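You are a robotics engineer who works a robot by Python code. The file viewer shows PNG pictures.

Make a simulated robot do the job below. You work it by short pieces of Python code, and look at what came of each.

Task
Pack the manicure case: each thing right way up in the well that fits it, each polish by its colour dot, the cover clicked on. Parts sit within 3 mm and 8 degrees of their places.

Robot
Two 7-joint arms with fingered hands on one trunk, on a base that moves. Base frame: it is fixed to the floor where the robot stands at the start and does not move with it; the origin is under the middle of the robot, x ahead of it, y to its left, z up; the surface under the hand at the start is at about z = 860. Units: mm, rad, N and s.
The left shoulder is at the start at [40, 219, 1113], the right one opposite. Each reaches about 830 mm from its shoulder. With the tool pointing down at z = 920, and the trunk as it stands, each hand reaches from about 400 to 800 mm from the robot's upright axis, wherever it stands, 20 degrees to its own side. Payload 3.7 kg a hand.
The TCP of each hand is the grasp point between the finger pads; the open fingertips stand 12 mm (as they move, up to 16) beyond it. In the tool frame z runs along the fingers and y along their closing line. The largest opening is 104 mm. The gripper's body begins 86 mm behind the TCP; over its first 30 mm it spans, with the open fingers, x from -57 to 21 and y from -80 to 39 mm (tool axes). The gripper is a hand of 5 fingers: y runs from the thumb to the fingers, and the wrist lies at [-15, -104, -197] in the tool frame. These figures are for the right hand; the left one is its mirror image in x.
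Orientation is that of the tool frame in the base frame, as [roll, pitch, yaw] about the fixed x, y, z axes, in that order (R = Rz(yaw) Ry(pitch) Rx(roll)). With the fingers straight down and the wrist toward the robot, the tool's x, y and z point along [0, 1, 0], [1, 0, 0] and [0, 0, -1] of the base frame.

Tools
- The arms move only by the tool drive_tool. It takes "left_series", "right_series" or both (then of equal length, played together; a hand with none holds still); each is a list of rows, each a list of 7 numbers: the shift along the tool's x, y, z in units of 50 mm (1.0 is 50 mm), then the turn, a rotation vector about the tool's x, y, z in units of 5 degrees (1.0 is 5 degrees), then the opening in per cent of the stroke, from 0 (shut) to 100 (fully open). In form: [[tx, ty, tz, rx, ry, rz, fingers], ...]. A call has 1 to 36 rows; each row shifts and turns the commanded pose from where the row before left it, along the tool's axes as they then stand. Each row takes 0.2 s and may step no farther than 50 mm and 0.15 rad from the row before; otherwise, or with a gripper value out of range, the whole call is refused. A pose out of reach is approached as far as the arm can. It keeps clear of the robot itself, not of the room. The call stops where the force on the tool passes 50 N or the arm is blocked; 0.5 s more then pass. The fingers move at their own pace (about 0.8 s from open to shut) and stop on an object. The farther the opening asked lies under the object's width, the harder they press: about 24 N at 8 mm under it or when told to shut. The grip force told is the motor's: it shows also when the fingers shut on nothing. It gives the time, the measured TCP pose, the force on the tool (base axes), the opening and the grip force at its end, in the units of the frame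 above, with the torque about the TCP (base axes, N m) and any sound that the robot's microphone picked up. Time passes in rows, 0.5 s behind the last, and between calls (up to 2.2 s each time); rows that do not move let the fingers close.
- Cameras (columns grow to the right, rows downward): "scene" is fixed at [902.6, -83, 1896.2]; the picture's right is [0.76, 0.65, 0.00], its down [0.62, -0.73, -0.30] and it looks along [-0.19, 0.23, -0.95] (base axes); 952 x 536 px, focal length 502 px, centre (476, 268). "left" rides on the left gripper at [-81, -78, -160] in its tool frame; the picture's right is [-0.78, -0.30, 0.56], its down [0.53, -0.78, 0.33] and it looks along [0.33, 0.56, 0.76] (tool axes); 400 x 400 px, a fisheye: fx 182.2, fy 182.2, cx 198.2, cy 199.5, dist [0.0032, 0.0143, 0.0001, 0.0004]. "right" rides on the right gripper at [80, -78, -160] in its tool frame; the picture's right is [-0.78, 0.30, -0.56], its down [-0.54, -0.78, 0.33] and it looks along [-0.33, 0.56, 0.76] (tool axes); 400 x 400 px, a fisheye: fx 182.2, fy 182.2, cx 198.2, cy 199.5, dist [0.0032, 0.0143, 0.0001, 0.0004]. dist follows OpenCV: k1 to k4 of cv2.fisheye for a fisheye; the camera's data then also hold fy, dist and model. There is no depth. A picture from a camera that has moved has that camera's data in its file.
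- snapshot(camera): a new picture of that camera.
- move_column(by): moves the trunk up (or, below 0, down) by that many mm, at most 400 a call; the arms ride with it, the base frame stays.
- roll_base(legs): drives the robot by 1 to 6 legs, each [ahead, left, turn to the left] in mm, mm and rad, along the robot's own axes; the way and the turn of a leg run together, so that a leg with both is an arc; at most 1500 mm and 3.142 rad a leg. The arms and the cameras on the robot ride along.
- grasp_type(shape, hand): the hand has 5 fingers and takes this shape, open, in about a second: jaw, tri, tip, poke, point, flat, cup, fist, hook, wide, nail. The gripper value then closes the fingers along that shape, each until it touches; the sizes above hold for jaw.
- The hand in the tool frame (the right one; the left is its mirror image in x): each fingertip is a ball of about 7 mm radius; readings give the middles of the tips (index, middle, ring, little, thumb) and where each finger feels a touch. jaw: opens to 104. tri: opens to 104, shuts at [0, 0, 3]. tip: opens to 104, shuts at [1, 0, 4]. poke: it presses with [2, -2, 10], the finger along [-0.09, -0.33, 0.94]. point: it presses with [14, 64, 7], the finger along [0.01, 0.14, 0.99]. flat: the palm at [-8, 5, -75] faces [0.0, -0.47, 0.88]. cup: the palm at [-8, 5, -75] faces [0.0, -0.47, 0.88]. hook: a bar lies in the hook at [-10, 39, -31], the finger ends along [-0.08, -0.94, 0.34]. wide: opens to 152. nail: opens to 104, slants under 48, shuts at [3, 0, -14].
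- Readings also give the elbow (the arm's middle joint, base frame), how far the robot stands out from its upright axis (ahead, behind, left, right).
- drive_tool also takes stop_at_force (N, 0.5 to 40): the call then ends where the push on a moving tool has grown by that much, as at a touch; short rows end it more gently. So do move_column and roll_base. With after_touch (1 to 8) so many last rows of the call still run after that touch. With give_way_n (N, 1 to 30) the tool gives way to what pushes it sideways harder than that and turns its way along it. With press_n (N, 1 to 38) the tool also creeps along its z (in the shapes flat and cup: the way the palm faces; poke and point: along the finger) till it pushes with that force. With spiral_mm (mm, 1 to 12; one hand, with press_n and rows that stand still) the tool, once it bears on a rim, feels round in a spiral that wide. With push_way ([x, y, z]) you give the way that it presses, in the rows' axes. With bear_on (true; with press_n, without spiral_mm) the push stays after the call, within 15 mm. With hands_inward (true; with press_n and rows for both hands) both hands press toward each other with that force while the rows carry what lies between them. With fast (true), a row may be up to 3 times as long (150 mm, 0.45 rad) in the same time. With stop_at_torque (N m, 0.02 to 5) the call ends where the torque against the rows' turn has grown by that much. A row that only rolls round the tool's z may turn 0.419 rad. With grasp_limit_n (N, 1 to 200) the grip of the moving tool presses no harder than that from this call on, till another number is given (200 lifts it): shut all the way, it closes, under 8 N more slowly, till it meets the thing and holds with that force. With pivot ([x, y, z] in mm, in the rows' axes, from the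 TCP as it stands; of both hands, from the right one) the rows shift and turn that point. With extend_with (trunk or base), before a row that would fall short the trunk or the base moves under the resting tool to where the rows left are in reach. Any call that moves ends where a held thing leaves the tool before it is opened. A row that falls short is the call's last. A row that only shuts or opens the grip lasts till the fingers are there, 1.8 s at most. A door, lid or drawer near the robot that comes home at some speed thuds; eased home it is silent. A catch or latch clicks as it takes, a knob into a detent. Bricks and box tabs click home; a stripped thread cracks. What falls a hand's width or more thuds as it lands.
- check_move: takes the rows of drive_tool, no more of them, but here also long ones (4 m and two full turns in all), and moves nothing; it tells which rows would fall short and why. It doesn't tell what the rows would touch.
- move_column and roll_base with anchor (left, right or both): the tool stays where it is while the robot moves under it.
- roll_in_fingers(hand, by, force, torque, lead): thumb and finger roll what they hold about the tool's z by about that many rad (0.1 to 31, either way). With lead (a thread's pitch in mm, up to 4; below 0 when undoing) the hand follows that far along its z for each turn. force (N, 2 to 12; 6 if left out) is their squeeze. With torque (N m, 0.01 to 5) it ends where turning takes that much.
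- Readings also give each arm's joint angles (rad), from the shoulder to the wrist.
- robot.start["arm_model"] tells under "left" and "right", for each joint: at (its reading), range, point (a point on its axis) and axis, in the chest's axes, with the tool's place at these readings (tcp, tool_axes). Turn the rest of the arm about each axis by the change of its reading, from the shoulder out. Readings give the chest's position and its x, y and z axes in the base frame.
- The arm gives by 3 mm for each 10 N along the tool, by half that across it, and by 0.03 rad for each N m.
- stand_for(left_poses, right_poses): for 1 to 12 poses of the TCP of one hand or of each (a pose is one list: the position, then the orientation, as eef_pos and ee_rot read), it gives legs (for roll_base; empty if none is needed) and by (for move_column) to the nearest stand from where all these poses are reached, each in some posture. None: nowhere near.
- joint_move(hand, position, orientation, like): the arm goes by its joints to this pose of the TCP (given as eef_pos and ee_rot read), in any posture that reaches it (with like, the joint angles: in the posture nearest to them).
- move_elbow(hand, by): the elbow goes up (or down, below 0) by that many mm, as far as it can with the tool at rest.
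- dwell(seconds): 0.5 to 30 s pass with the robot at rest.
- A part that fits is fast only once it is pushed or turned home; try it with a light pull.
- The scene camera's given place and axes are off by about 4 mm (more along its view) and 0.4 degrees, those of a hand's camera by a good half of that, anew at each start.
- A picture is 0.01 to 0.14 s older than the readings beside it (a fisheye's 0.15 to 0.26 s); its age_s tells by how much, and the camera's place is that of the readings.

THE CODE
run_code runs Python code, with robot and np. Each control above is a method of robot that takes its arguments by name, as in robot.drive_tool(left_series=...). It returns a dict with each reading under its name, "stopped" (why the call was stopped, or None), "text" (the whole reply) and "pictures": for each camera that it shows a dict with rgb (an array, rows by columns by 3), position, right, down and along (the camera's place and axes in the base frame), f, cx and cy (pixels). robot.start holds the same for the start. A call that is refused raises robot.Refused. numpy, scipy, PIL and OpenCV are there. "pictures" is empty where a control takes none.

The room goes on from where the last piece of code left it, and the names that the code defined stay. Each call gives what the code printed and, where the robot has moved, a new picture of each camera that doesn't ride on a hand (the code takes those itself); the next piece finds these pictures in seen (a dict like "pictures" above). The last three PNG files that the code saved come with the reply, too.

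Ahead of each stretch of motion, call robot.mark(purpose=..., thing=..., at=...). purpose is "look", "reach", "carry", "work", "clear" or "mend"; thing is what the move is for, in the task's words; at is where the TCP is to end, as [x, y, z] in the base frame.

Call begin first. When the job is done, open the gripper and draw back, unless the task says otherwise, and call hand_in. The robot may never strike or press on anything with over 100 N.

Request:
begin()

```text
The code runs in /workdir/runs/start0.
clock: 0.0
left_eef_pos: [453.6, 316.8, 1177.6]
left_ee_rot: [-3.14, 0.003, 1.57]
left_wrist_force: [-0.4, -0.2, 0.6]
left_moment: [0.0, 0.02, 0.0]
left_opening: 103.4
left_gripper_force: 0.2
left_shape: jaw
left_fingertips: [[-6.3, 58.3, 3.0], [10.9, 59.3, 4.3], [28.0, 60.3, -0.4], [42.9, 57.7, -19.2], [-0.3, -58.6, 1.5]]
left_joint angles: [1.656, 0.949, -0.707, 1.759, 1.307, -1.998, 0.613]
left_elbow: [233.9, 471.9, 1145.4]
right_eef_pos: [473.6, -130.7, 1144.6]
right_ee_rot: [-3.14, 0.0, 1.571]
right_wrist_force: [0.0, -0.7, 0.0]
right_moment: [0.0, -0.01, -0.03]
right_opening: 103.9
right_gripper_force: 0.0
right_shape: jaw
right_fingertips: [[5.1, 57.8, 2.8], [-11.1, 58.4, 4.7], [-27.7, 59.7, 0.2], [-42.6, 57.3, -19.0], [-0.3, -58.5, 2.5]]
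right_joint angles: [1.684, 0.541, -0.902, 1.822, 1.187, -2.012, 1.04]
right_elbow: [315.8, -371.8, 1157.2]
trunk travel left (down, up): [-350.0, 121.0]
robot x, y, heading: [-0.7, -0.0, -0.003]
stands out: [550.0, 374.0, 549.0, 444.0]
chest position: [2.0, 0.8, 1111.1]
chest axes: [[1.0, 0.0, -0.002], [0.0, 1.0, -0.0008], [0.002, 0.0008, 1.0]]
at 0 s; pictures: scene
```

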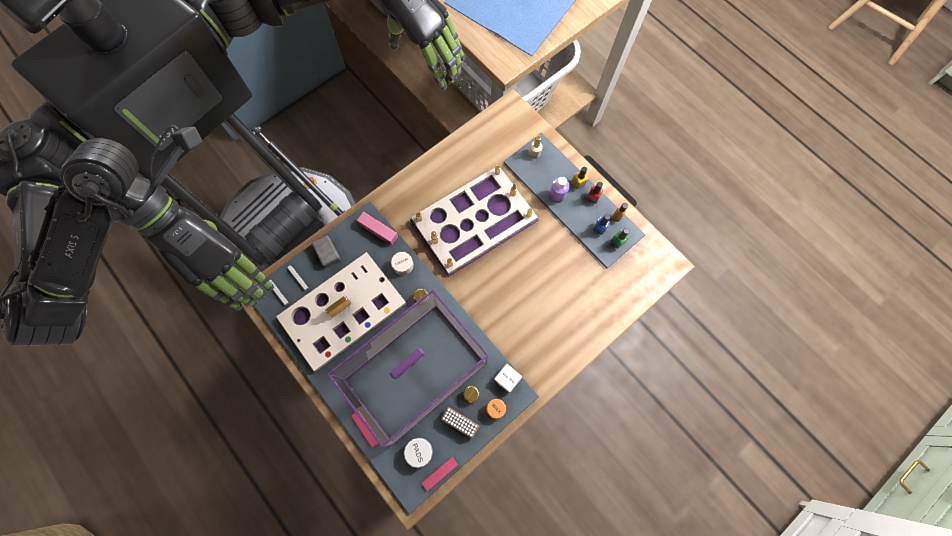

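```python
from PIL import Image
import cv2, json
st=robot.start
print(st.keys())
sc=st['pictures']['scene']
print({k:v for k,v in sc.items() if k!='rgb'})
im=Image.fromarray(sc['rgb'])
im.crop((230,80,710,536)).resize((1440,1368),Image.LANCZOS).save('a.png')
for c in ['left','right']:
    r=robot.snapshot(camera=c)
    print(r.keys(), r['text'])
    p=r['pictures'][c]
    print({k:v for k,v in p.items() if k!='rgb'})
    Image.fromarray(p['rgb']).resize((1000,1000),Image.LANCZOS).save(c+'.png')
print(st['arm_model'])
print([m for m in dir(robot) if not m.startswith('_')])
```

```text
dict_keys(['stopped', 'text', 'clock', 'left_eef_pos', 'left_ee_rot', 'left_wrist_force', 'left_moment', 'left_opening', 'left_gripper_force', 'left_shape', 'left_fingertips', 'left_joint angles', 'left_elbow', 'right_eef_pos', 'right_ee_rot', 'right_wrist_force', 'right_moment', 'right_opening', 'right_gripper_force', 'right_shape', 'right_fingertips', 'right_joint angles', 'right_elbow', 'trunk travel left (down, up)', 'robot x, y, heading', 'stands out', 'chest position', 'chest axes', 'pictures', 'arm_model'])
{'position': array([ 902.6,  -83. , 1896.2]), 'right': array([0.7632, 0.6462, 0.    ]), 'down': array([ 0.6171, -0.7288, -0.2967]), 'along': array([-0.1917,  0.2264, -0.955 ]), 'f': 502.0, 'cx': 476.0, 'cy': 268.0, 'age_s': 0.022}
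dict_keys(['stopped', 'text', 'taken', 'pictures']) taken
{'position': array([ 376.2,  236. , 1338.2]), 'right': array([-0.2969, -0.7767, -0.5556]), 'down': array([-0.7771,  0.5346, -0.332 ]), 'along': array([ 0.5548,  0.3332, -0.7623]), 'f': 182.2, 'cx': 198.2, 'cy': 199.5, 'fy': 182.2, 'dist': array([0.0032, 0.0143, 0.0001, 0.0004]), 'model': 'fisheye', 'age_s': 0.232}
dict_keys(['stopped', 'text', 'taken', 'pictures']) taken
{'position': array([ 395.1,  -50.7, 1304.9]), 'right': array([ 0.297 , -0.7758,  0.5567]), 'down': array([-0.7784, -0.5344, -0.3295]), 'along': array([ 0.5531, -0.3354, -0.7626]), 'f': 182.2, 'cx': 198.2, 'cy': 199.5, 'fy': 182.2, 'dist': array([0.0032, 0.0143, 0.0001, 0.0004]), 'model': 'fisheye', 'age_s': 0.185}
{'left': {'at': [1.65562, 0.94911, -0.70651, 1.75912, 1.3076, -1.99788, 0.61348], 'range': [[-1.15192, 2.96706], [-0.40143, 2.56563], [-2.56563, 2.56563], [0.03491, 2.51327], [-2.86234, 2.86234], [-2.00713, 2.00713], [-3.00197, 3.00197]], 'point': [[37.8, 149.7, 0.8], [37.8, 218.2, 0.8], [93.1, 295.6, 5.7], [231.1, 468.5, 33.1], [276.4, 433.9, 110.2], [344.7, 329.5, 265.4], [377.9, 329.6, 221.5]], 'axis': [[0.0, -1.0, -0.0008], [-0.0866, -0.0008, 0.9962], [-0.5803, -0.8128, -0.0511], [0.6722, -0.4426, -0.5935], [-0.3431, 0.5242, -0.7794], [-0.4586, -0.8176, -0.348], [-0.604, -0.0004, 0.797]], 'slides': [False, False, False, False, False, False, False], 'tcp': [449.6, 314.6, 68.4], 'tool_axes': [[-0.0002, 1.0, 0.0004], [1.0, 0.0002, 0.0027], [0.0027, 0.0004, -1.0]]}, 'right': {'at': [1.68407, 0.54053, -0.90164, 1.82177, 1.1863, -2.01219, 1.03952], 'range': [[-1.15192, 2.96706], [-0.40143, 2.56563], [-2.56563, 2.56563], [0.03491, 2.51327], [-2.86234, 2.86234], [-2.00713, 2.00713], [-3.00197, 3.00197]], 'point': [[37.8, -151.5, 0.5], [37.8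, -220.1, 0.5], [118.9, -269.0, 9.8], [314.6, -369.9, 44.9], [342.8, -303.6, 108.0], [364.3, -148.5, 231.1], [397.4, -148.4, 187.2]], 'axis': [[0.0, -1.0, -0.0008], [0.115, 0.0008, -0.9934], [0.8517, -0.5147, 0.0982], [-0.4074, -0.5325, 0.742], [0.1078, 0.7787, 0.6181], [0.6878, -0.5073, 0.5192], [0.603, 0.0012, -0.7977]], 'slides': [False, False, False, False, False, False, False], 'tcp': [469.0, -133.2, 34.0], 'tool_axes': [[-0.0001, 1.0, 0.0014], [1.0, 0.0001, 0.0015], [0.0015, 0.0014, -1.0]]}}
['Refused', 'start']
at 0 s; pictures: a.png, left.png, right.png
```

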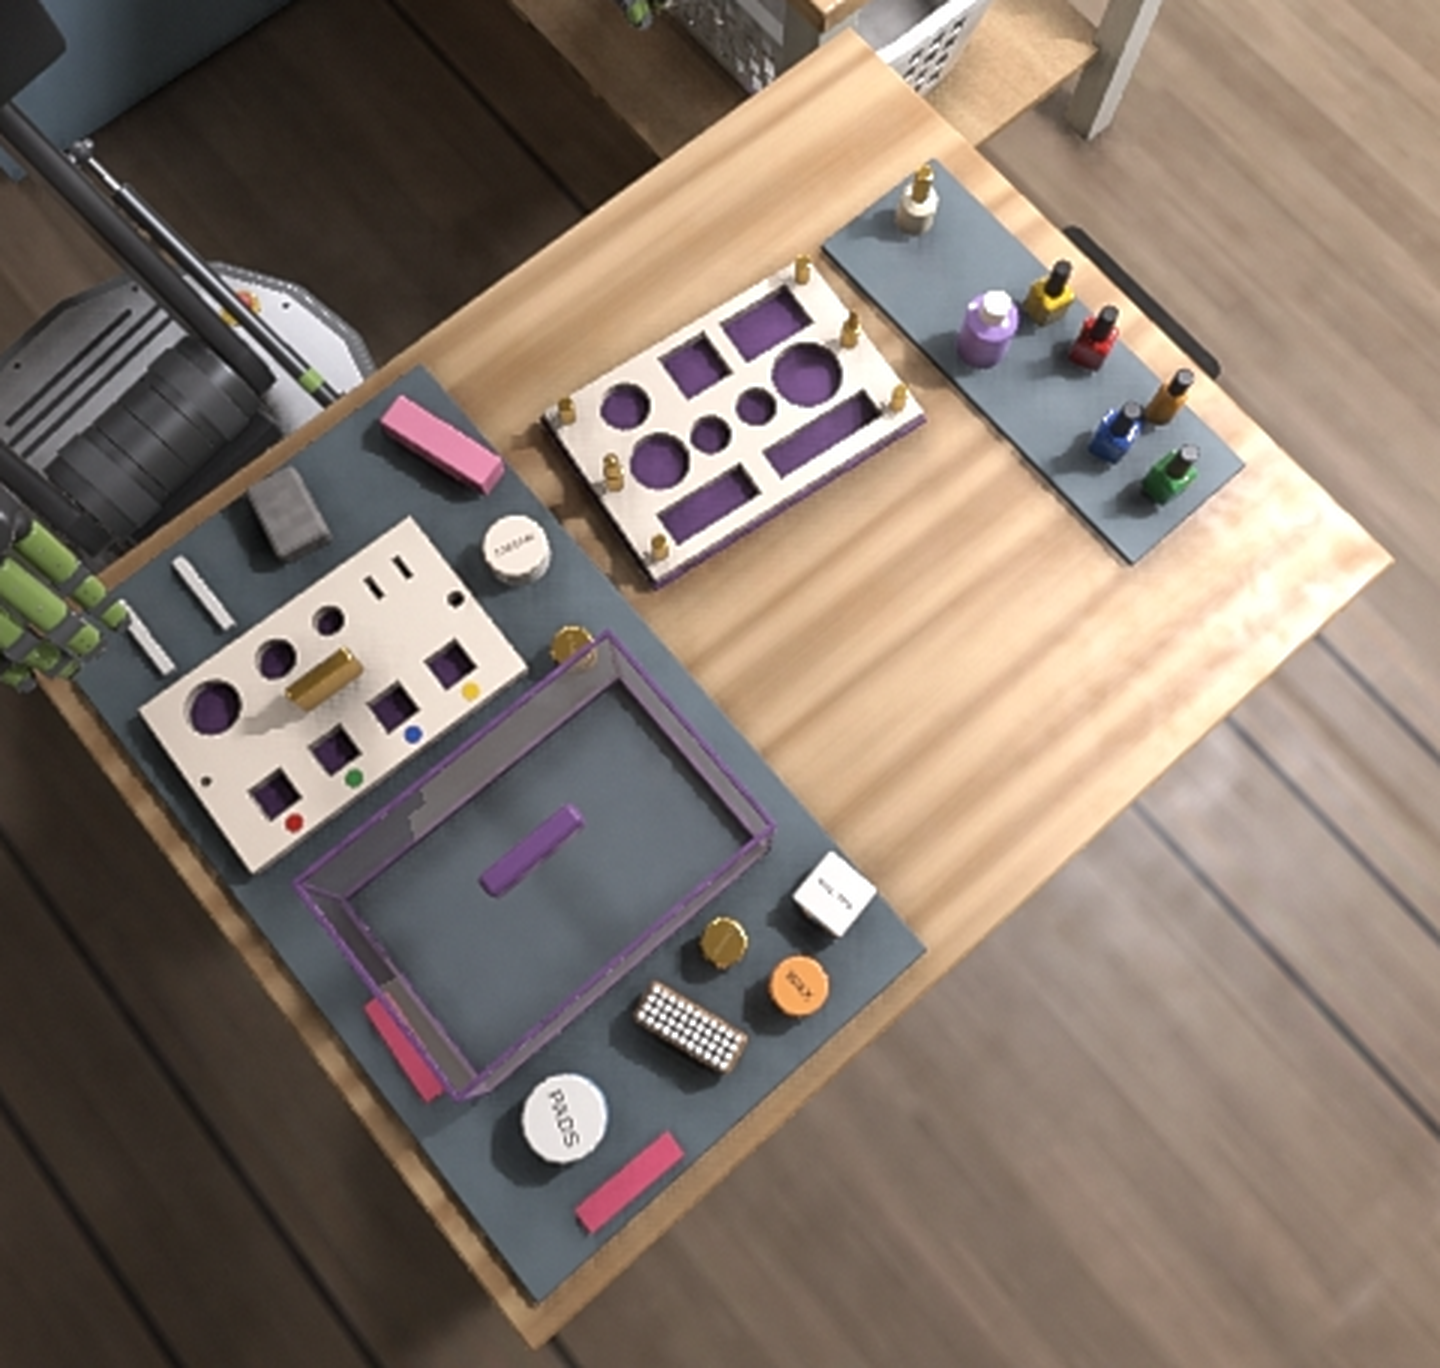

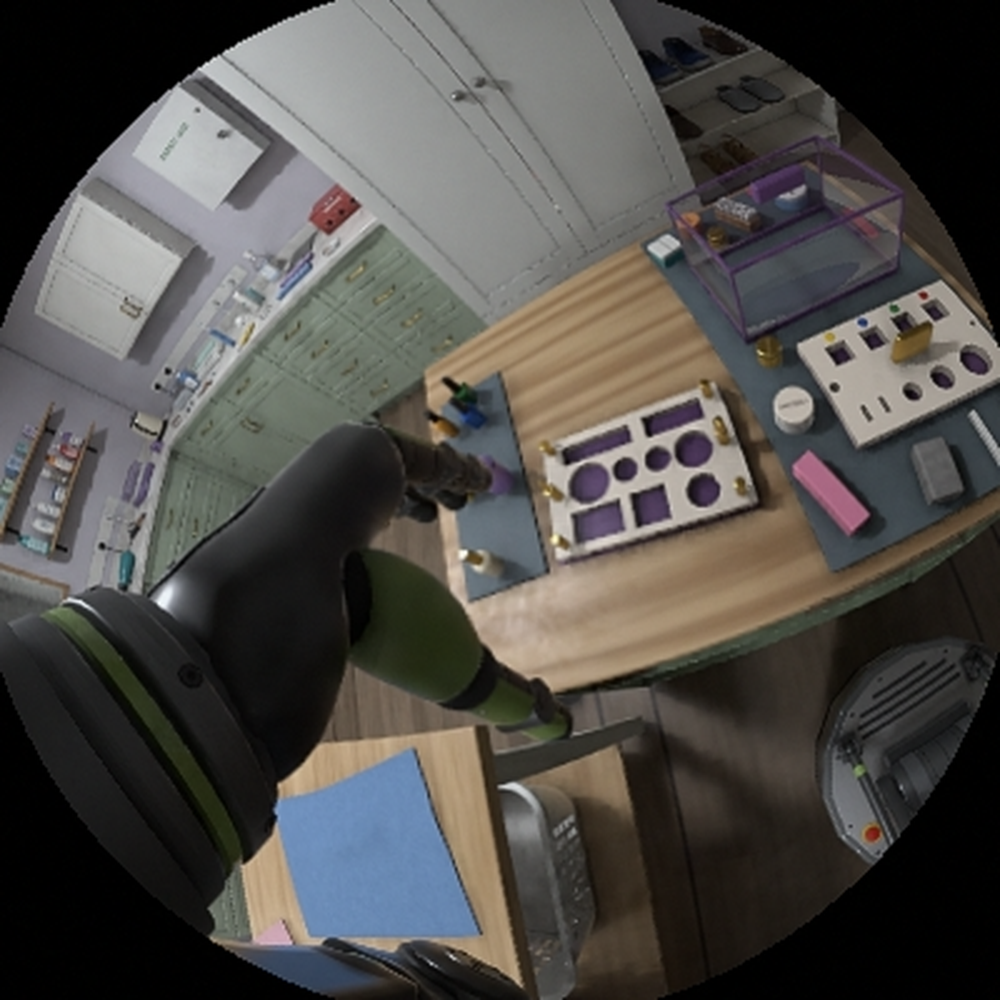

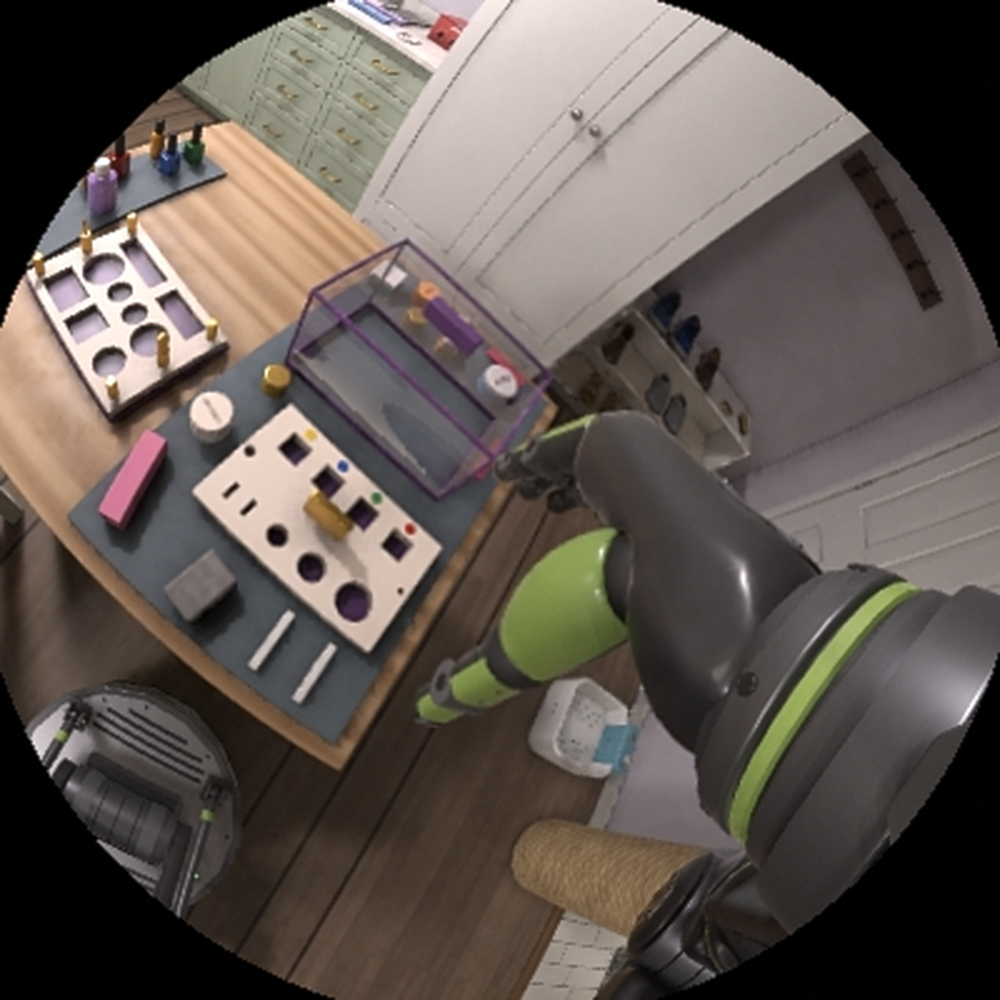

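```python
from scipy.spatial.transform import Rotation as Rot
def Rm(rpy): return Rot.from_euler('xyz',rpy).as_matrix()
def camR(p): return np.array([p['right'],p['down'],p['along']],float)
def project(p,X):
    X=np.asarray(X,float); sh=X.shape[:-1]
    c=(X.reshape(-1,3)-p['position'])@camR(p).T
    if p.get('model')=='fisheye':
        r=np.hypot(c[:,0],c[:,1])+1e-12; th=np.arctan2(r,c[:,2]); k=p['dist']
        td=th*(1+k[0]*th**2+k[1]*th**4+k[2]*th**6+k[3]*th**8)
        uv=np.stack([p['cx']+p['f']*td*c[:,0]/r,p['cy']+p['fy']*td*c[:,1]/r],1)
    else:
        uv=np.stack([p['cx']+p['f']*c[:,0]/c[:,2],p['cy']+p['f']*c[:,1]/c[:,2]],1)
    return uv.reshape(sh+(2,))
def ray(p,u,v):
    x=(u-p['cx'])/p['f']; y=(v-p['cy'])/p['f']
    if p.get('model')=='fisheye':
        td=np.hypot(x,y)+1e-12; th=td; k=p['dist']
        for _ in range(20):
            f=th*(1+k[0]*th**2+k[1]*th**4+k[2]*th**6+k[3]*th**8)-td
            th-=f/(1+3*k[0]*th**2+5*k[1]*th**4+7*k[2]*th**6+9*k[3]*th**8)
        d=np.array([np.sin(th)*x/td,np.sin(th)*y/td,np.cos(th)])
    else: d=np.array([x,y,1.])
    d=camR(p).T@d
    return d/np.linalg.norm(d)
def onz(p,u,v,z):
    d=ray(p,u,v); return p['position']+d*(z-p['position'][2])/d[2]
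def tri(obs):
    A=np.zeros((3,3));b=np.zeros(3);L=[]
    for p,u,v in obs:
        d=ray(p,u,v);M=np.eye(3)-np.outer(d,d);A+=M;b+=M@p['position'];L.append((M,p['position']))
    X=np.linalg.solve(A,b)
    return X,[float(np.linalg.norm(M@(X-o))) for M,o in L]
def ortho(p,x0,x1,y0,y1,z,s=3,grid=20,interp=cv2.INTER_CUBIC):
    # picture up = +x, left = +y
    xs=x1-(np.arange(int((x1-x0)*s))+.5)/s; ys=y1-(np.arange(int((y1-y0)*s))+.5)/s
    X,Y=np.meshgrid(xs,ys,indexing='ij')
    uv=project(p,np.stack([X,Y,np.full_like(X,z)],-1)).astype(np.float32)
    o=cv2.remap(p['rgb'],uv[...,0],uv[...,1],interp)
    o=np.ascontiguousarray(o)
    if grid:
        for x in range(int(np.ceil(x0/grid))*grid,int(x1)+1,grid):
            r=int((x1-x)*s); cv2.line(o,(0,r),(8,r),(0,255,255),1); cv2.putText(o,str(x),(10,r+4),0,.38,(0,255,255),1,cv2.LINE_AA)
            for y in range(int(np.ceil(y0/grid))*grid,int(y1)+1,grid):
                c=int((y1-y)*s); cv2.drawMarker(o,(c,r),(0,255,255),cv2.MARKER_CROSS,4,1)
        for y in range(int(np.ceil(y0/grid))*grid,int(y1)+1,grid):
            c=int((y1-y)*s); cv2.putText(o,str(y),(c-14,12),0,.38,(0,255,255),1,cv2.LINE_AA)
    return o
def save(o,n): Image.fromarray(o).save(n)
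def snap(c): return robot.snapshot(camera=c)['pictures'][c]
L0=snap('left');R0=snap('right')
def avg(c,n=8):
    ps=[snap(c) for _ in range(n)]
    p=dict(ps[0]); p['rgb']=np.clip(np.mean([q['rgb'].astype(float) for q in ps],0)+.5,0,255).astype(np.uint8)
    print(c,'noise',np.std([q['rgb'].astype(float) for q in ps],0).mean())
    return p
S0=avg('scene');L0=avg('left');R0=avg('right')
save(ortho(S0,330,980,-330,420,860,2,50),'a.png')
save(ortho(R0,330,980,-330,420,860,2,50),'b.png')
save(ortho(L0,330,980,-330,420,860,2,50),'c.png')
```

```text
scene noise 0.7202014416338971
left noise 3.505713570379234
right noise 2.4020037062009116
at 0 s; pictures: a.png, b.png, c.png
```

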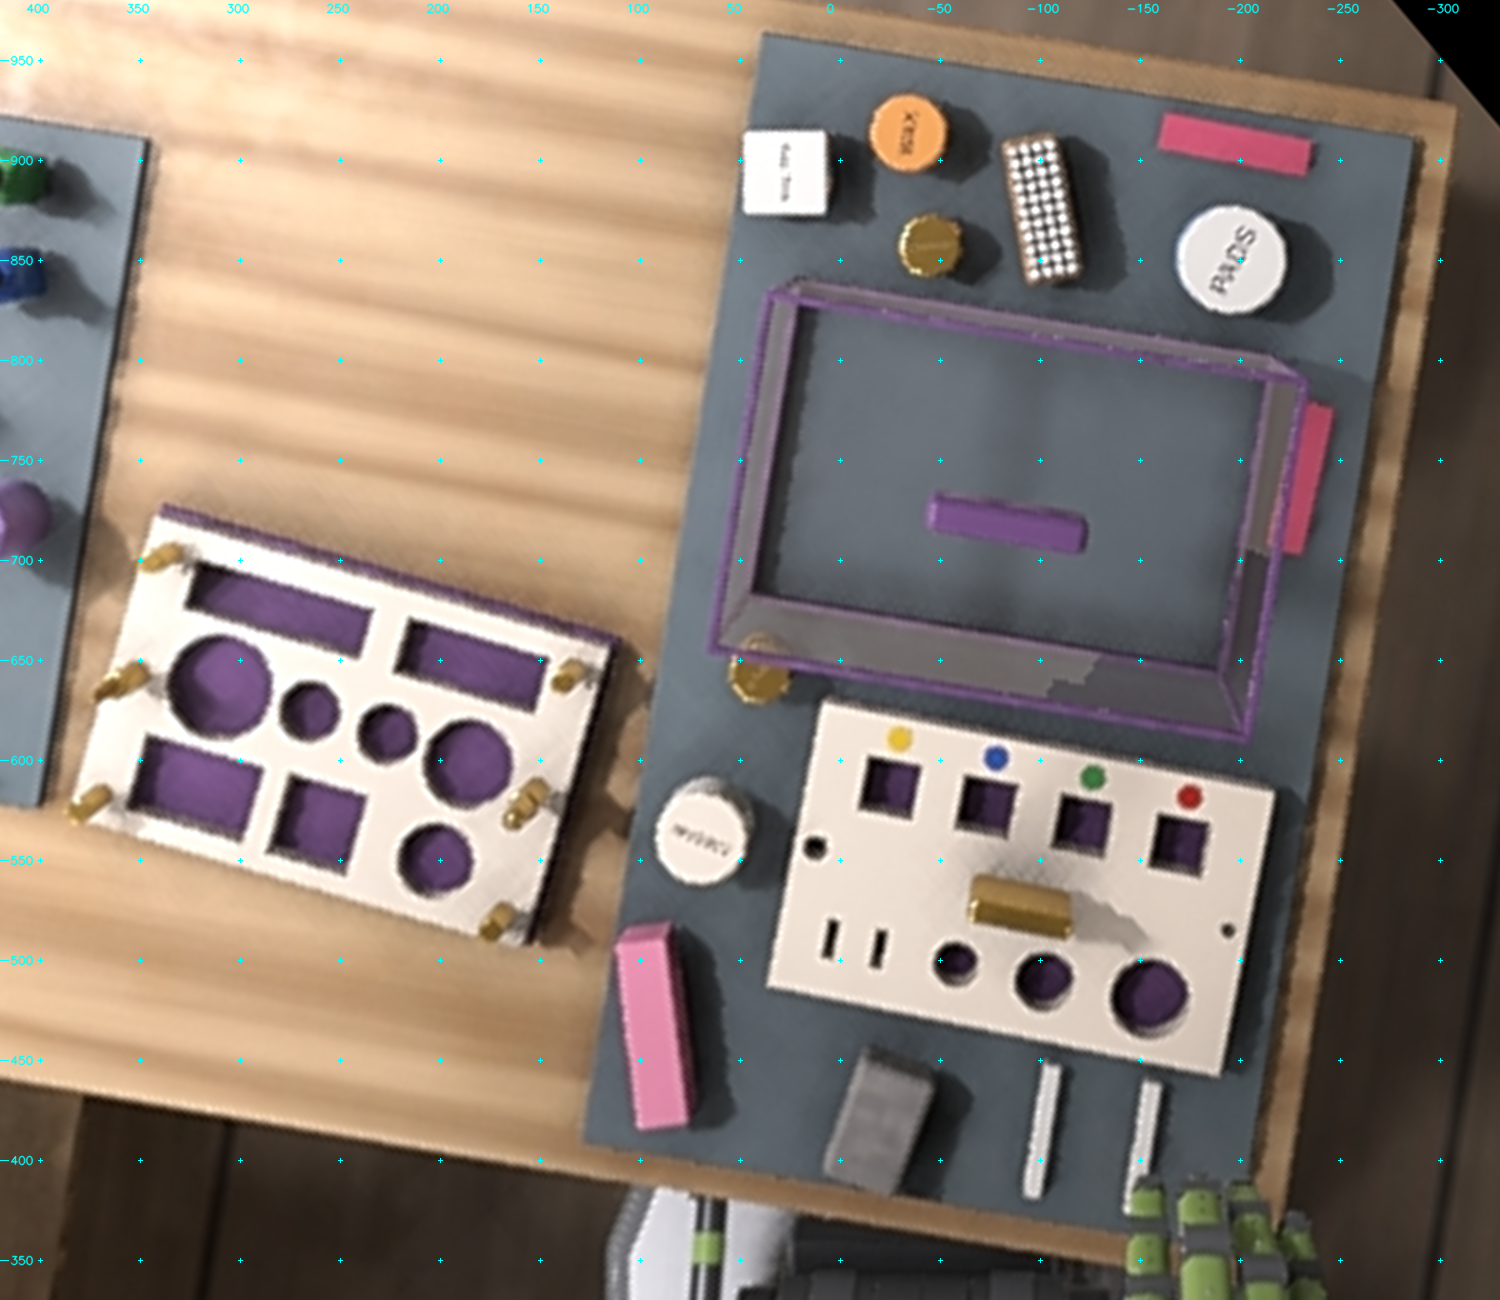

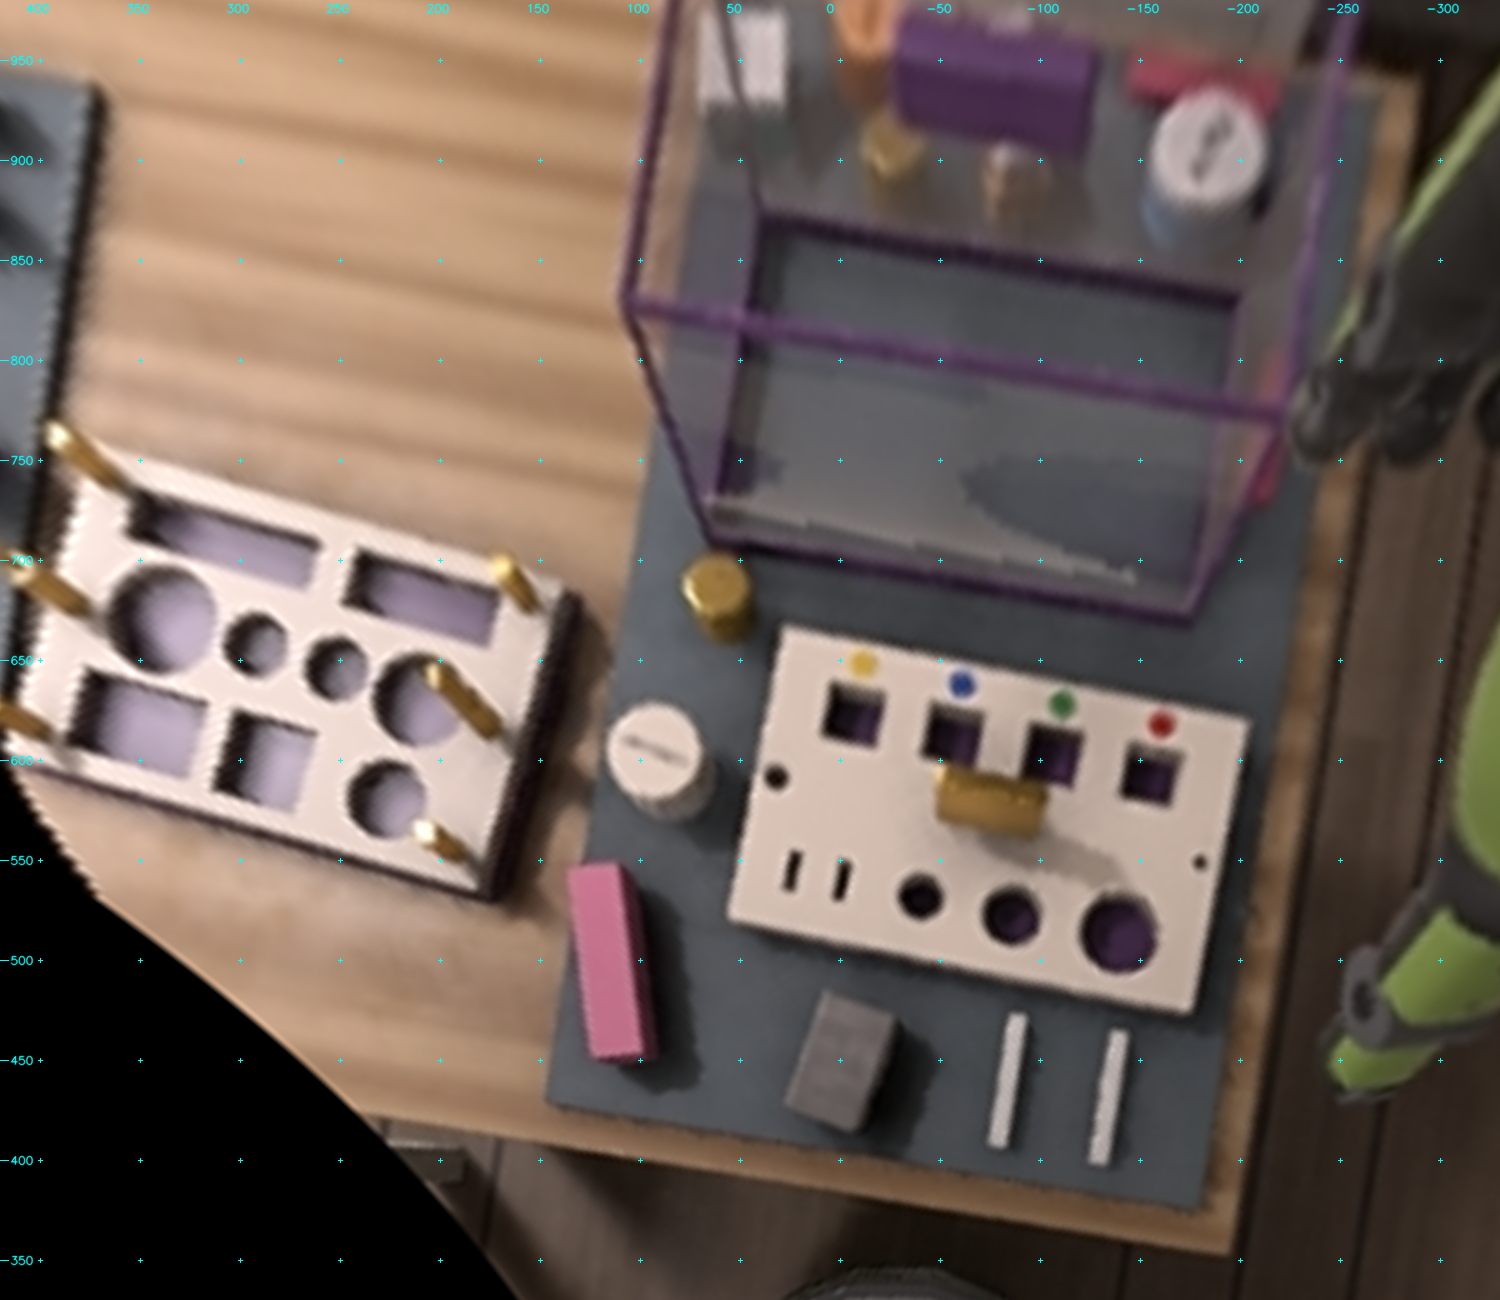

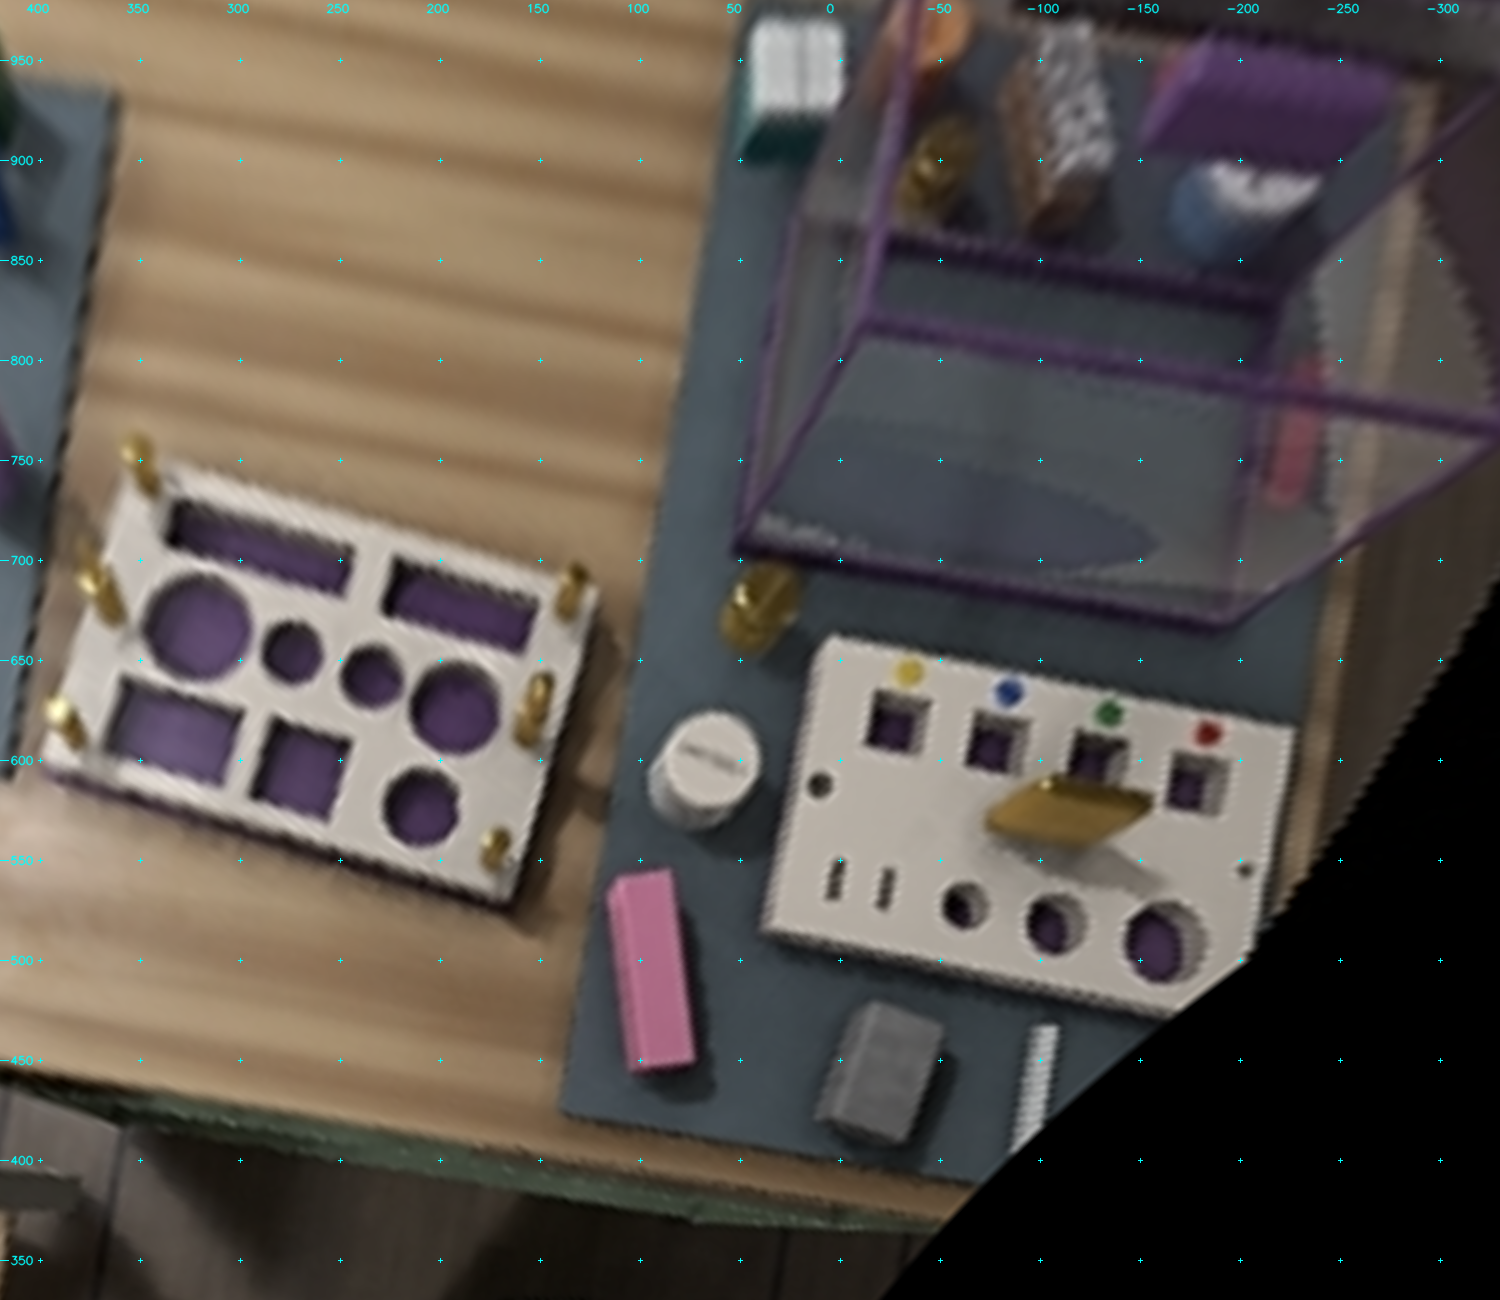

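```python
def o2w(c,r,x1=980,y1=420,s=2,z=860): return np.array([x1-(r+.5)/s,y1-(c+.5)/s,z])
def T3(name,*pts):
    obs=[]
    for p,q in zip((S0,R0,L0),pts):
        if q is None: continue
        u,v=project(p,o2w(*q)); obs.append((p,u,v))
    X,e=tri(obs); print(name,X.round(1),np.round(e,1)); return X
T3('mat corner',(583,1141),(546,1102),(562,1113))
T3('mat corner2',None or (1412,140),(1380,95),None)
T3('mat2 corner',(149,140),(104,86),(120,92))
T3('yellow',(899,739),(862,664),(908,672))
T3('blue',(995,758),(961,684),(1009,692))
T3('green',(1092,777),(1062,704),(1108,713))
T3('red',(1189,797),(1161,724),(1208,733))
T3('hole big',(815,847),(776,777),(819,785))
T3('hole small',(1228,930),(1200,861),(1245,870))
T3('w small1',(309,711),(256,644),(292,652))
T3('w small2',(387,734),(335,668),(371,677))
T3('w med',(435,860),(386,798),(421,806))
T3('cream top',(701,838),(655,750),(712,758))
T3('pads top',(1232,259),(1208,146),None)
T3('tips top',(786,173),(742,60),(796,66))
T3('cover top corner',(712,648),(626,303),(866,318))
T3('cover bottom corner',(752,594),(708,540),(738,548))
T3('rail1',(1042,1131),(1007,1081),None)
T3('buffer top corner',(639,1131),(592,1057),(628,1070))
T3('tray handle top',(1020,915),(991,785),(1095,795))
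T3('cover handle top',(1006,525),(998,30),(1295,60))
T3('table corner',(1457,105),(1425,75),None)
```

```text
mat corner [422.3 134.8 878.6] [11.2  6.   7.6]
mat corner2 [ 912.1 -272.8  876.6] [10.3 10.3]
mat2 corner [910.2 347.1 879. ] [9.  2.4 7.5]
yellow [623.9 -20.5 895.7] [11.6  6.7  5.7]
blue [615.  -66.8 895.4] [11.8  7.6  4.9]
green [ 606.2 -113.8  893.9] [11.9  8.1  4.6]
red [ 597.1 -160.4  893.3] [12.4  8.9  4.2]
hole big [571.9  19.8 895.3] [11.5  6.1  6.4]
hole small [ 533.6 -179.2  891.8] [13.1  9.4  4.2]
w small1 [634.5 263.4 893.6] [9.2 3.2 7.7]
w small2 [623.4 226.5 892.9] [10.   3.8  7.8]
w med [563.2 203.1 893.1] [10.1  4.   7.9]
cream top [579.2  72.9 906.1] [11.   5.2  7. ]
pads top [ 854.2 -181.   905.5] [10.3 10.3]
tips top [895.9  33.9 901.3] [11.7  5.5  6.5]
cover top corner [690.9  53.2 998.7] [9.4 4.2 5.7]
cover bottom corner [689.9  53.  883.2] [12.3  6.7  6.3]
rail1 [434.4 -90.7 899.9] [9.9 9.9]
buffer top corner [439.5 105.5 898.6] [14.   7.2 10.3]
tray handle top [552.5 -79.  931.1] [11.4  8.2  4.2]
cover handle top [ 750.5  -73.5 1025.6] [10.4  5.2  5.6]
table corner [ 929.4 -297.1  870.4] [9.5 9.5]
at 0 s; pictures: none, as the robot has not moved
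```

```python
def pose(r,h): return np.array(r[h+'_eef_pos'],float),Rm(r[h+'_ee_rot'])
def tipsw(r,h):
    P,R=pose(r,h); return P+np.array(r[h+'_fingertips'])@R.T
def crop(p,u0,v0,u1,v1,s,pts=None,lines=None,grid=10,gain=1.0):
    M=np.array([[1/s,0,u0+.5/s],[0,1/s,v0+.5/s]])
    o=cv2.warpAffine(p['rgb'],M,(int((u1-u0)*s),int((v1-v0)*s)),flags=cv2.INTER_CUBIC|cv2.WARP_INVERSE_MAP)
    if gain!=1: o=np.clip(255*(o/255.)**(1/gain),0,255).astype(np.uint8)
    o=np.ascontiguousarray(o)
    f=lambda uv:((np.array(uv)-[u0,v0])*s-.5)
    if grid:
        for u in range(int(np.ceil(u0/grid))*grid,int(u1),grid):
            x=int(f((u,0))[0]); cv2.line(o,(x,0),(x,6),(0,255,255)); cv2.putText(o,str(u),(x-12,18),0,.35,(0,255,255),1,cv2.LINE_AA)
        for v in range(int(np.ceil(v0/grid))*grid,int(v1),grid):
            y=int(f((0,v))[1]); cv2.line(o,(0,y),(6,y),(0,255,255)); cv2.putText(o,str(v),(8,y+4),0,.35,(0,255,255),1,cv2.LINE_AA)
    if pts is not None:
        for X in pts:
            q=f(project(p,X)); cv2.drawMarker(o,(int(round(q[0])),int(round(q[1]))),(255,0,0),cv2.MARKER_CROSS,9,1)
    if lines is not None:
        for Ln in lines:
            q=f(project(p,Ln)); cv2.polylines(o,[(q*16).round().astype(np.int32)],False,(255,0,0),1,cv2.LINE_AA,4)
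    return o
def ball(p,X,r):
    d=X-p['position'];d/=np.linalg.norm(d);a=np.cross(d,[0.1,0.2,1]);a/=np.linalg.norm(a);b=np.cross(d,a)
    t=np.linspace(0,2*np.pi,40)[:,None]; return X+r*(np.cos(t)*a+np.sin(t)*b)
tw=np.vstack([tipsw(st,'left'),tipsw(st,'right')])
a=crop(S0,190,240,290,320,8,tw,[ball(S0,X,7) for X in tw],gain=1.4);b=crop(S0,375,10,475,90,8,tw,[ball(S0,X,7) for X in tw],gain=1.4)
save(np.hstack([a,b]),'a.png')
a=crop(R0,150,150,270,310,6,tw,[ball(R0,X,7) for X in tw],gain=1.5);b=crop(L0,130,150,250,310,6,tw,[ball(L0,X,7) for X in tw],gain=1.5)
save(np.hstack([a,b]),'b.png')
```

```text
at 0 s; pictures: a.png, b.png
```

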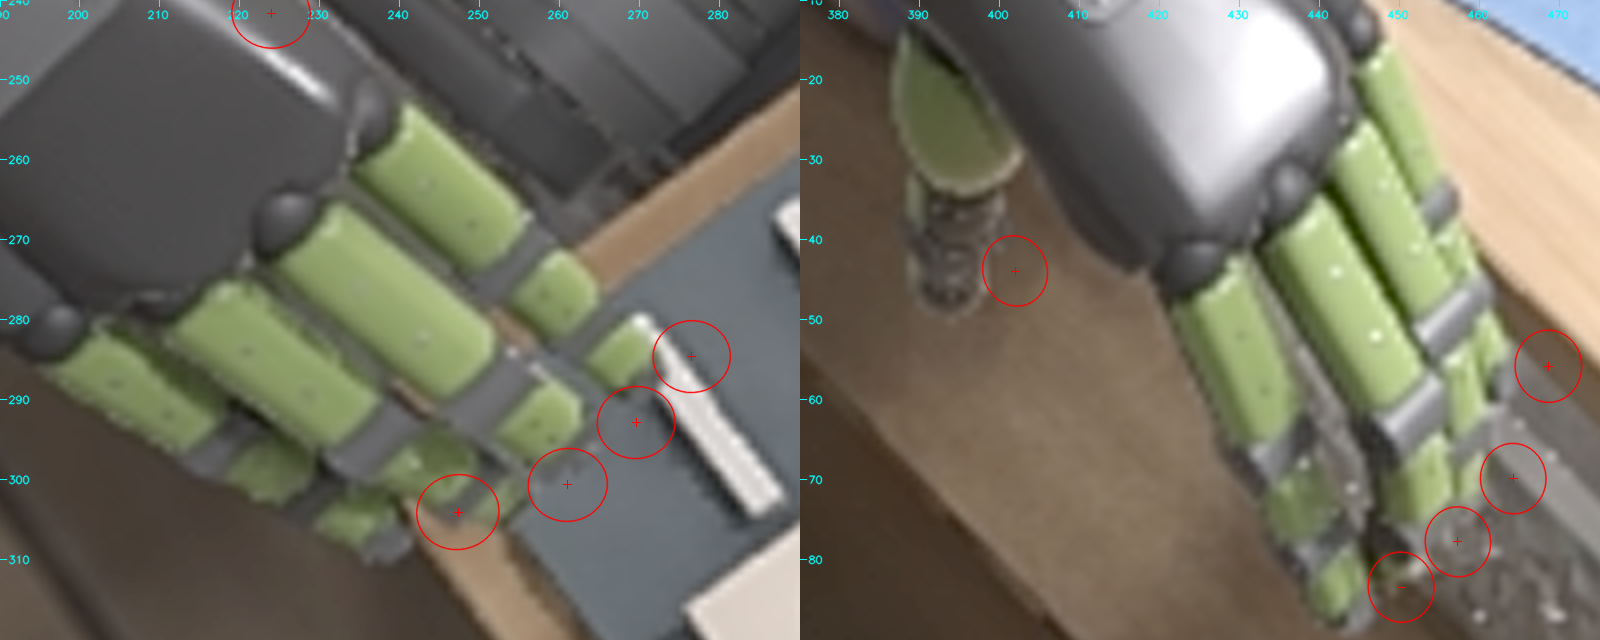

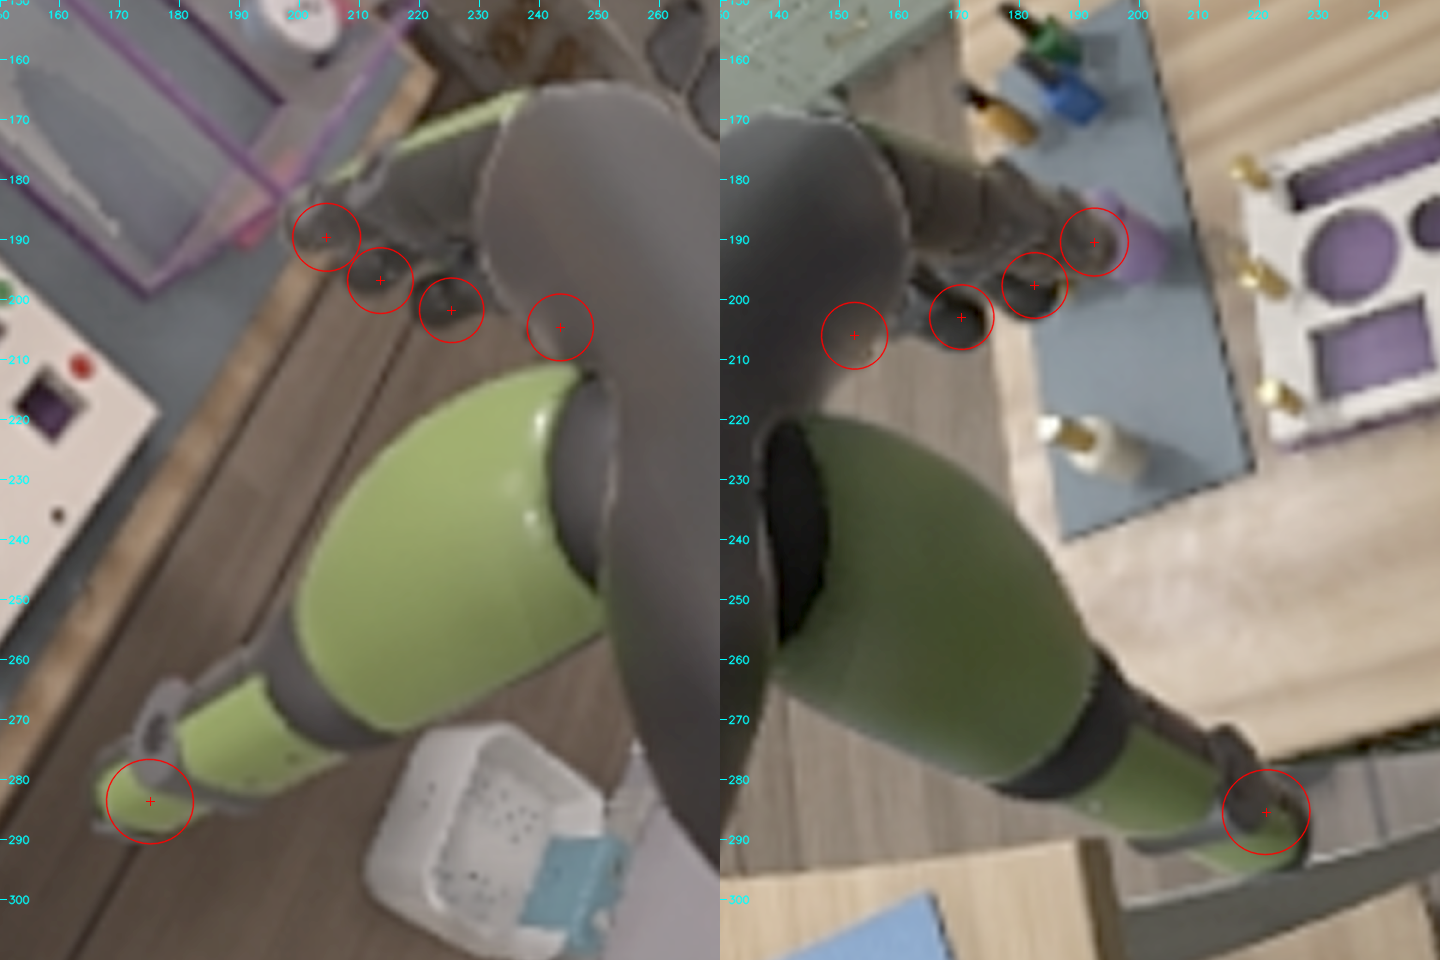

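```python
from scipy.optimize import least_squares
CAL={'scene':np.zeros(6),'left':np.zeros(6),'right':np.zeros(6)}
S0['cam']='scene';R0['cam']='right';L0['cam']='left'
def cor(p,c=None,e=None):
    c=CAL[p['cam']] if c is None else c
    if e is None: e=p.get('e',np.zeros(6))
    c=c+e
    R=camR(p); U,_,Vt=np.linalg.svd(R); R=U@Vt
    q=dict(p); q['position']=p['position']+R.T@c[3:]
    R2=Rot.from_rotvec(c[:3]*1e-3).as_matrix().T@R
    q['right'],q['down'],q['along']=R2
    return q
M=[((583,1141),(546,1102),(562,1113)),((899,739),(862,664),(908,672)),((995,758),(961,684),(1009,692)),((1092,777),(1062,704),(1108,713)),((1189,797),(1161,724),(1208,733)),((815,847),(776,777),(819,785)),((1228,930),(1200,861),(1245,870)),((309,711),(256,644),(292,652)),((387,734),(335,668),(371,677)),((435,860),(386,798),(421,806)),((701,838),(655,750),(712,758)),((1232,259),(1208,146),None),((786,173),(742,60),(796,66)),((712,648),(626,303),(866,318)),((149,140),(104,86),(120,92))]
V=(S0,R0,L0)
ob=[(i,j,project(V[j],o2w(*q))) for i,m in enumerate(M) for j,q in enumerate(m) if q]
X0=np.array([tri([(V[j],*uv) for k,j,uv in ob if k==i])[0] for i in range(len(M))])
tl,tr=tipsw(st,'left'),tipsw(st,'right')
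ft=[(0,tl[4],(393.5,45.5),1),(0,tl[0],(442,85),1),(0,tr[3],(238,306),1),(0,tr[0],(267.5,286),1.5),
 (1,tr[1],(212.5,196),1),(1,tr[2],(224,200.5),1),(1,tr[4],(173.5,283),1.5),(1,tr[0],(202.5,188.5),1),(2,tl[1],(181.5,198),1),(2,tl[2],(169.5,203.5),1),(2,tl[4],(221,287.5),1.5)]
PRI={'scene':np.array([8,8,8,5,5,7.]),'left':np.array([4.5,4.5,4.5,2.5,2.5,3]),'right':np.array([4.5,4.5,4.5,2.5,2.5,3])}
def res(x):
    C=[cor(V[j],x[6*j:6*j+6]) for j in range(3)];X=x[18:].reshape(-1,3)
    r=[(project(C[j],X[i])-uv)/.4 for i,j,uv in ob]+[(project(C[j],P)-uv)/s for j,P,uv,s in ft]+[x[6*j:6*j+6]/PRI[V[j]['cam']] for j in range(3)]
    r.append((X[1:7,2]-X[1:7,2].mean())/.3); r.append((X[7:10,2]-X[7:10,2].mean())/.3); r.append([(X[0,2]-X[14,2])/.5])
    return np.concatenate(r)
s=least_squares(res,np.r_[np.zeros(18),X0.ravel()],loss='soft_l1')
print(s.x[:18].reshape(3,6).round(1));print(s.x[18:].reshape(-1,3).round(1));print(np.round(res(s.x),1))
for j in range(3): CAL[V[j]['cam']]=s.x[6*j:6*j+6].copy()
```

```text
[[ 4.  14.6 -2.   2.1 -0.3  1.5]
 [-4.6  0.7 -2.4  1.6  0.6 -2.7]
 [ 0.1  0.3 -1.5  0.5 -0.8  3.7]]
[[ 425.2  141.4  869.7]
 [ 629.1  -16.2  888.6]
 [ 619.9  -62.8  888.6]
 [ 610.6 -109.9  888.6]
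 [ 601.1 -156.6  888.6]
 [ 576.5   24.7  888.6]
 [ 537.  -175.   888.6]
 [ 641.2  272.2  883.6]
 [ 629.8  234.4  883.6]
 [ 568.5  210.8  883.6]
 [ 584.3   78.4  898.4]
 [ 861.7 -177.1  897.6]
 [ 903.6   37.9  895.1]
 [ 697.    58.1  993.5]
 [ 921.   357.1  869.7]]
[-0.4 -0.1 -0.1 -0.1 -0.3 -0.2  0.2  0.   0.2  0.3 -0.1  0.2  0.   0.
  0.3  0.3 -0.4  0.4 -0.2 -0.  -0.   0.1 -0.3 -0.1  0.  -0.   0.1  0.2
 -0.2  0.  -0.  -0.2  0.  -0.2  0.2 -0.3  0.3 -0.3  0.2  0.1  0.3 -0.3
 -0.2  0.5 -0.3 -0.1 -0.3  0.1  0.  -0.1 -0.1  0.2 -0.1 -0.3 -0.   0.1
 -0.2 -0.1  0.  -0.1  0.2  0.1 -0.2  0.   0.3 -0.1  0.4 -0.3  0.8  0.6
  0.5 -0.4  0.5  0.2  1.1 -0.1 -0.1  0.1 -0.  -0.2 -0.   0.1 -0.   0.6
 -0.9 -0.4  0.1  0.3  0.2 -0.1 -0.1  0.3 -1.7  0.1 -0.9  0.3 -0.6 -0.5
 -0.3 -0.  -0.1 -1.4  0.5 -0.1  0.3  0.2 -0.1 -0.  -0.1  0.2  0.5  1.8
 -0.2  0.4 -0.1  0.2 -1.   0.2 -0.5  0.6  0.2 -0.9  0.   0.1 -0.3  0.2
 -0.3  1.2  0.1  0.1 -0.   0.  -0.1 -0.1  0.  -0.  -0.  -0.1]
at 0 s; pictures: none, as the robot has not moved
```

```python
Sc=cor(S0)
save(ortho(Sc,510,770,110,400,883.6,5,20),'a.png')
save(ortho(Sc,370,700,-220,150,890,4,20),'b.png')
save(ortho(Sc,690,980,-290,90,896,4,20),'c.png')
```

```text
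at 0 s; pictures: a.png, b.png, c.png
```

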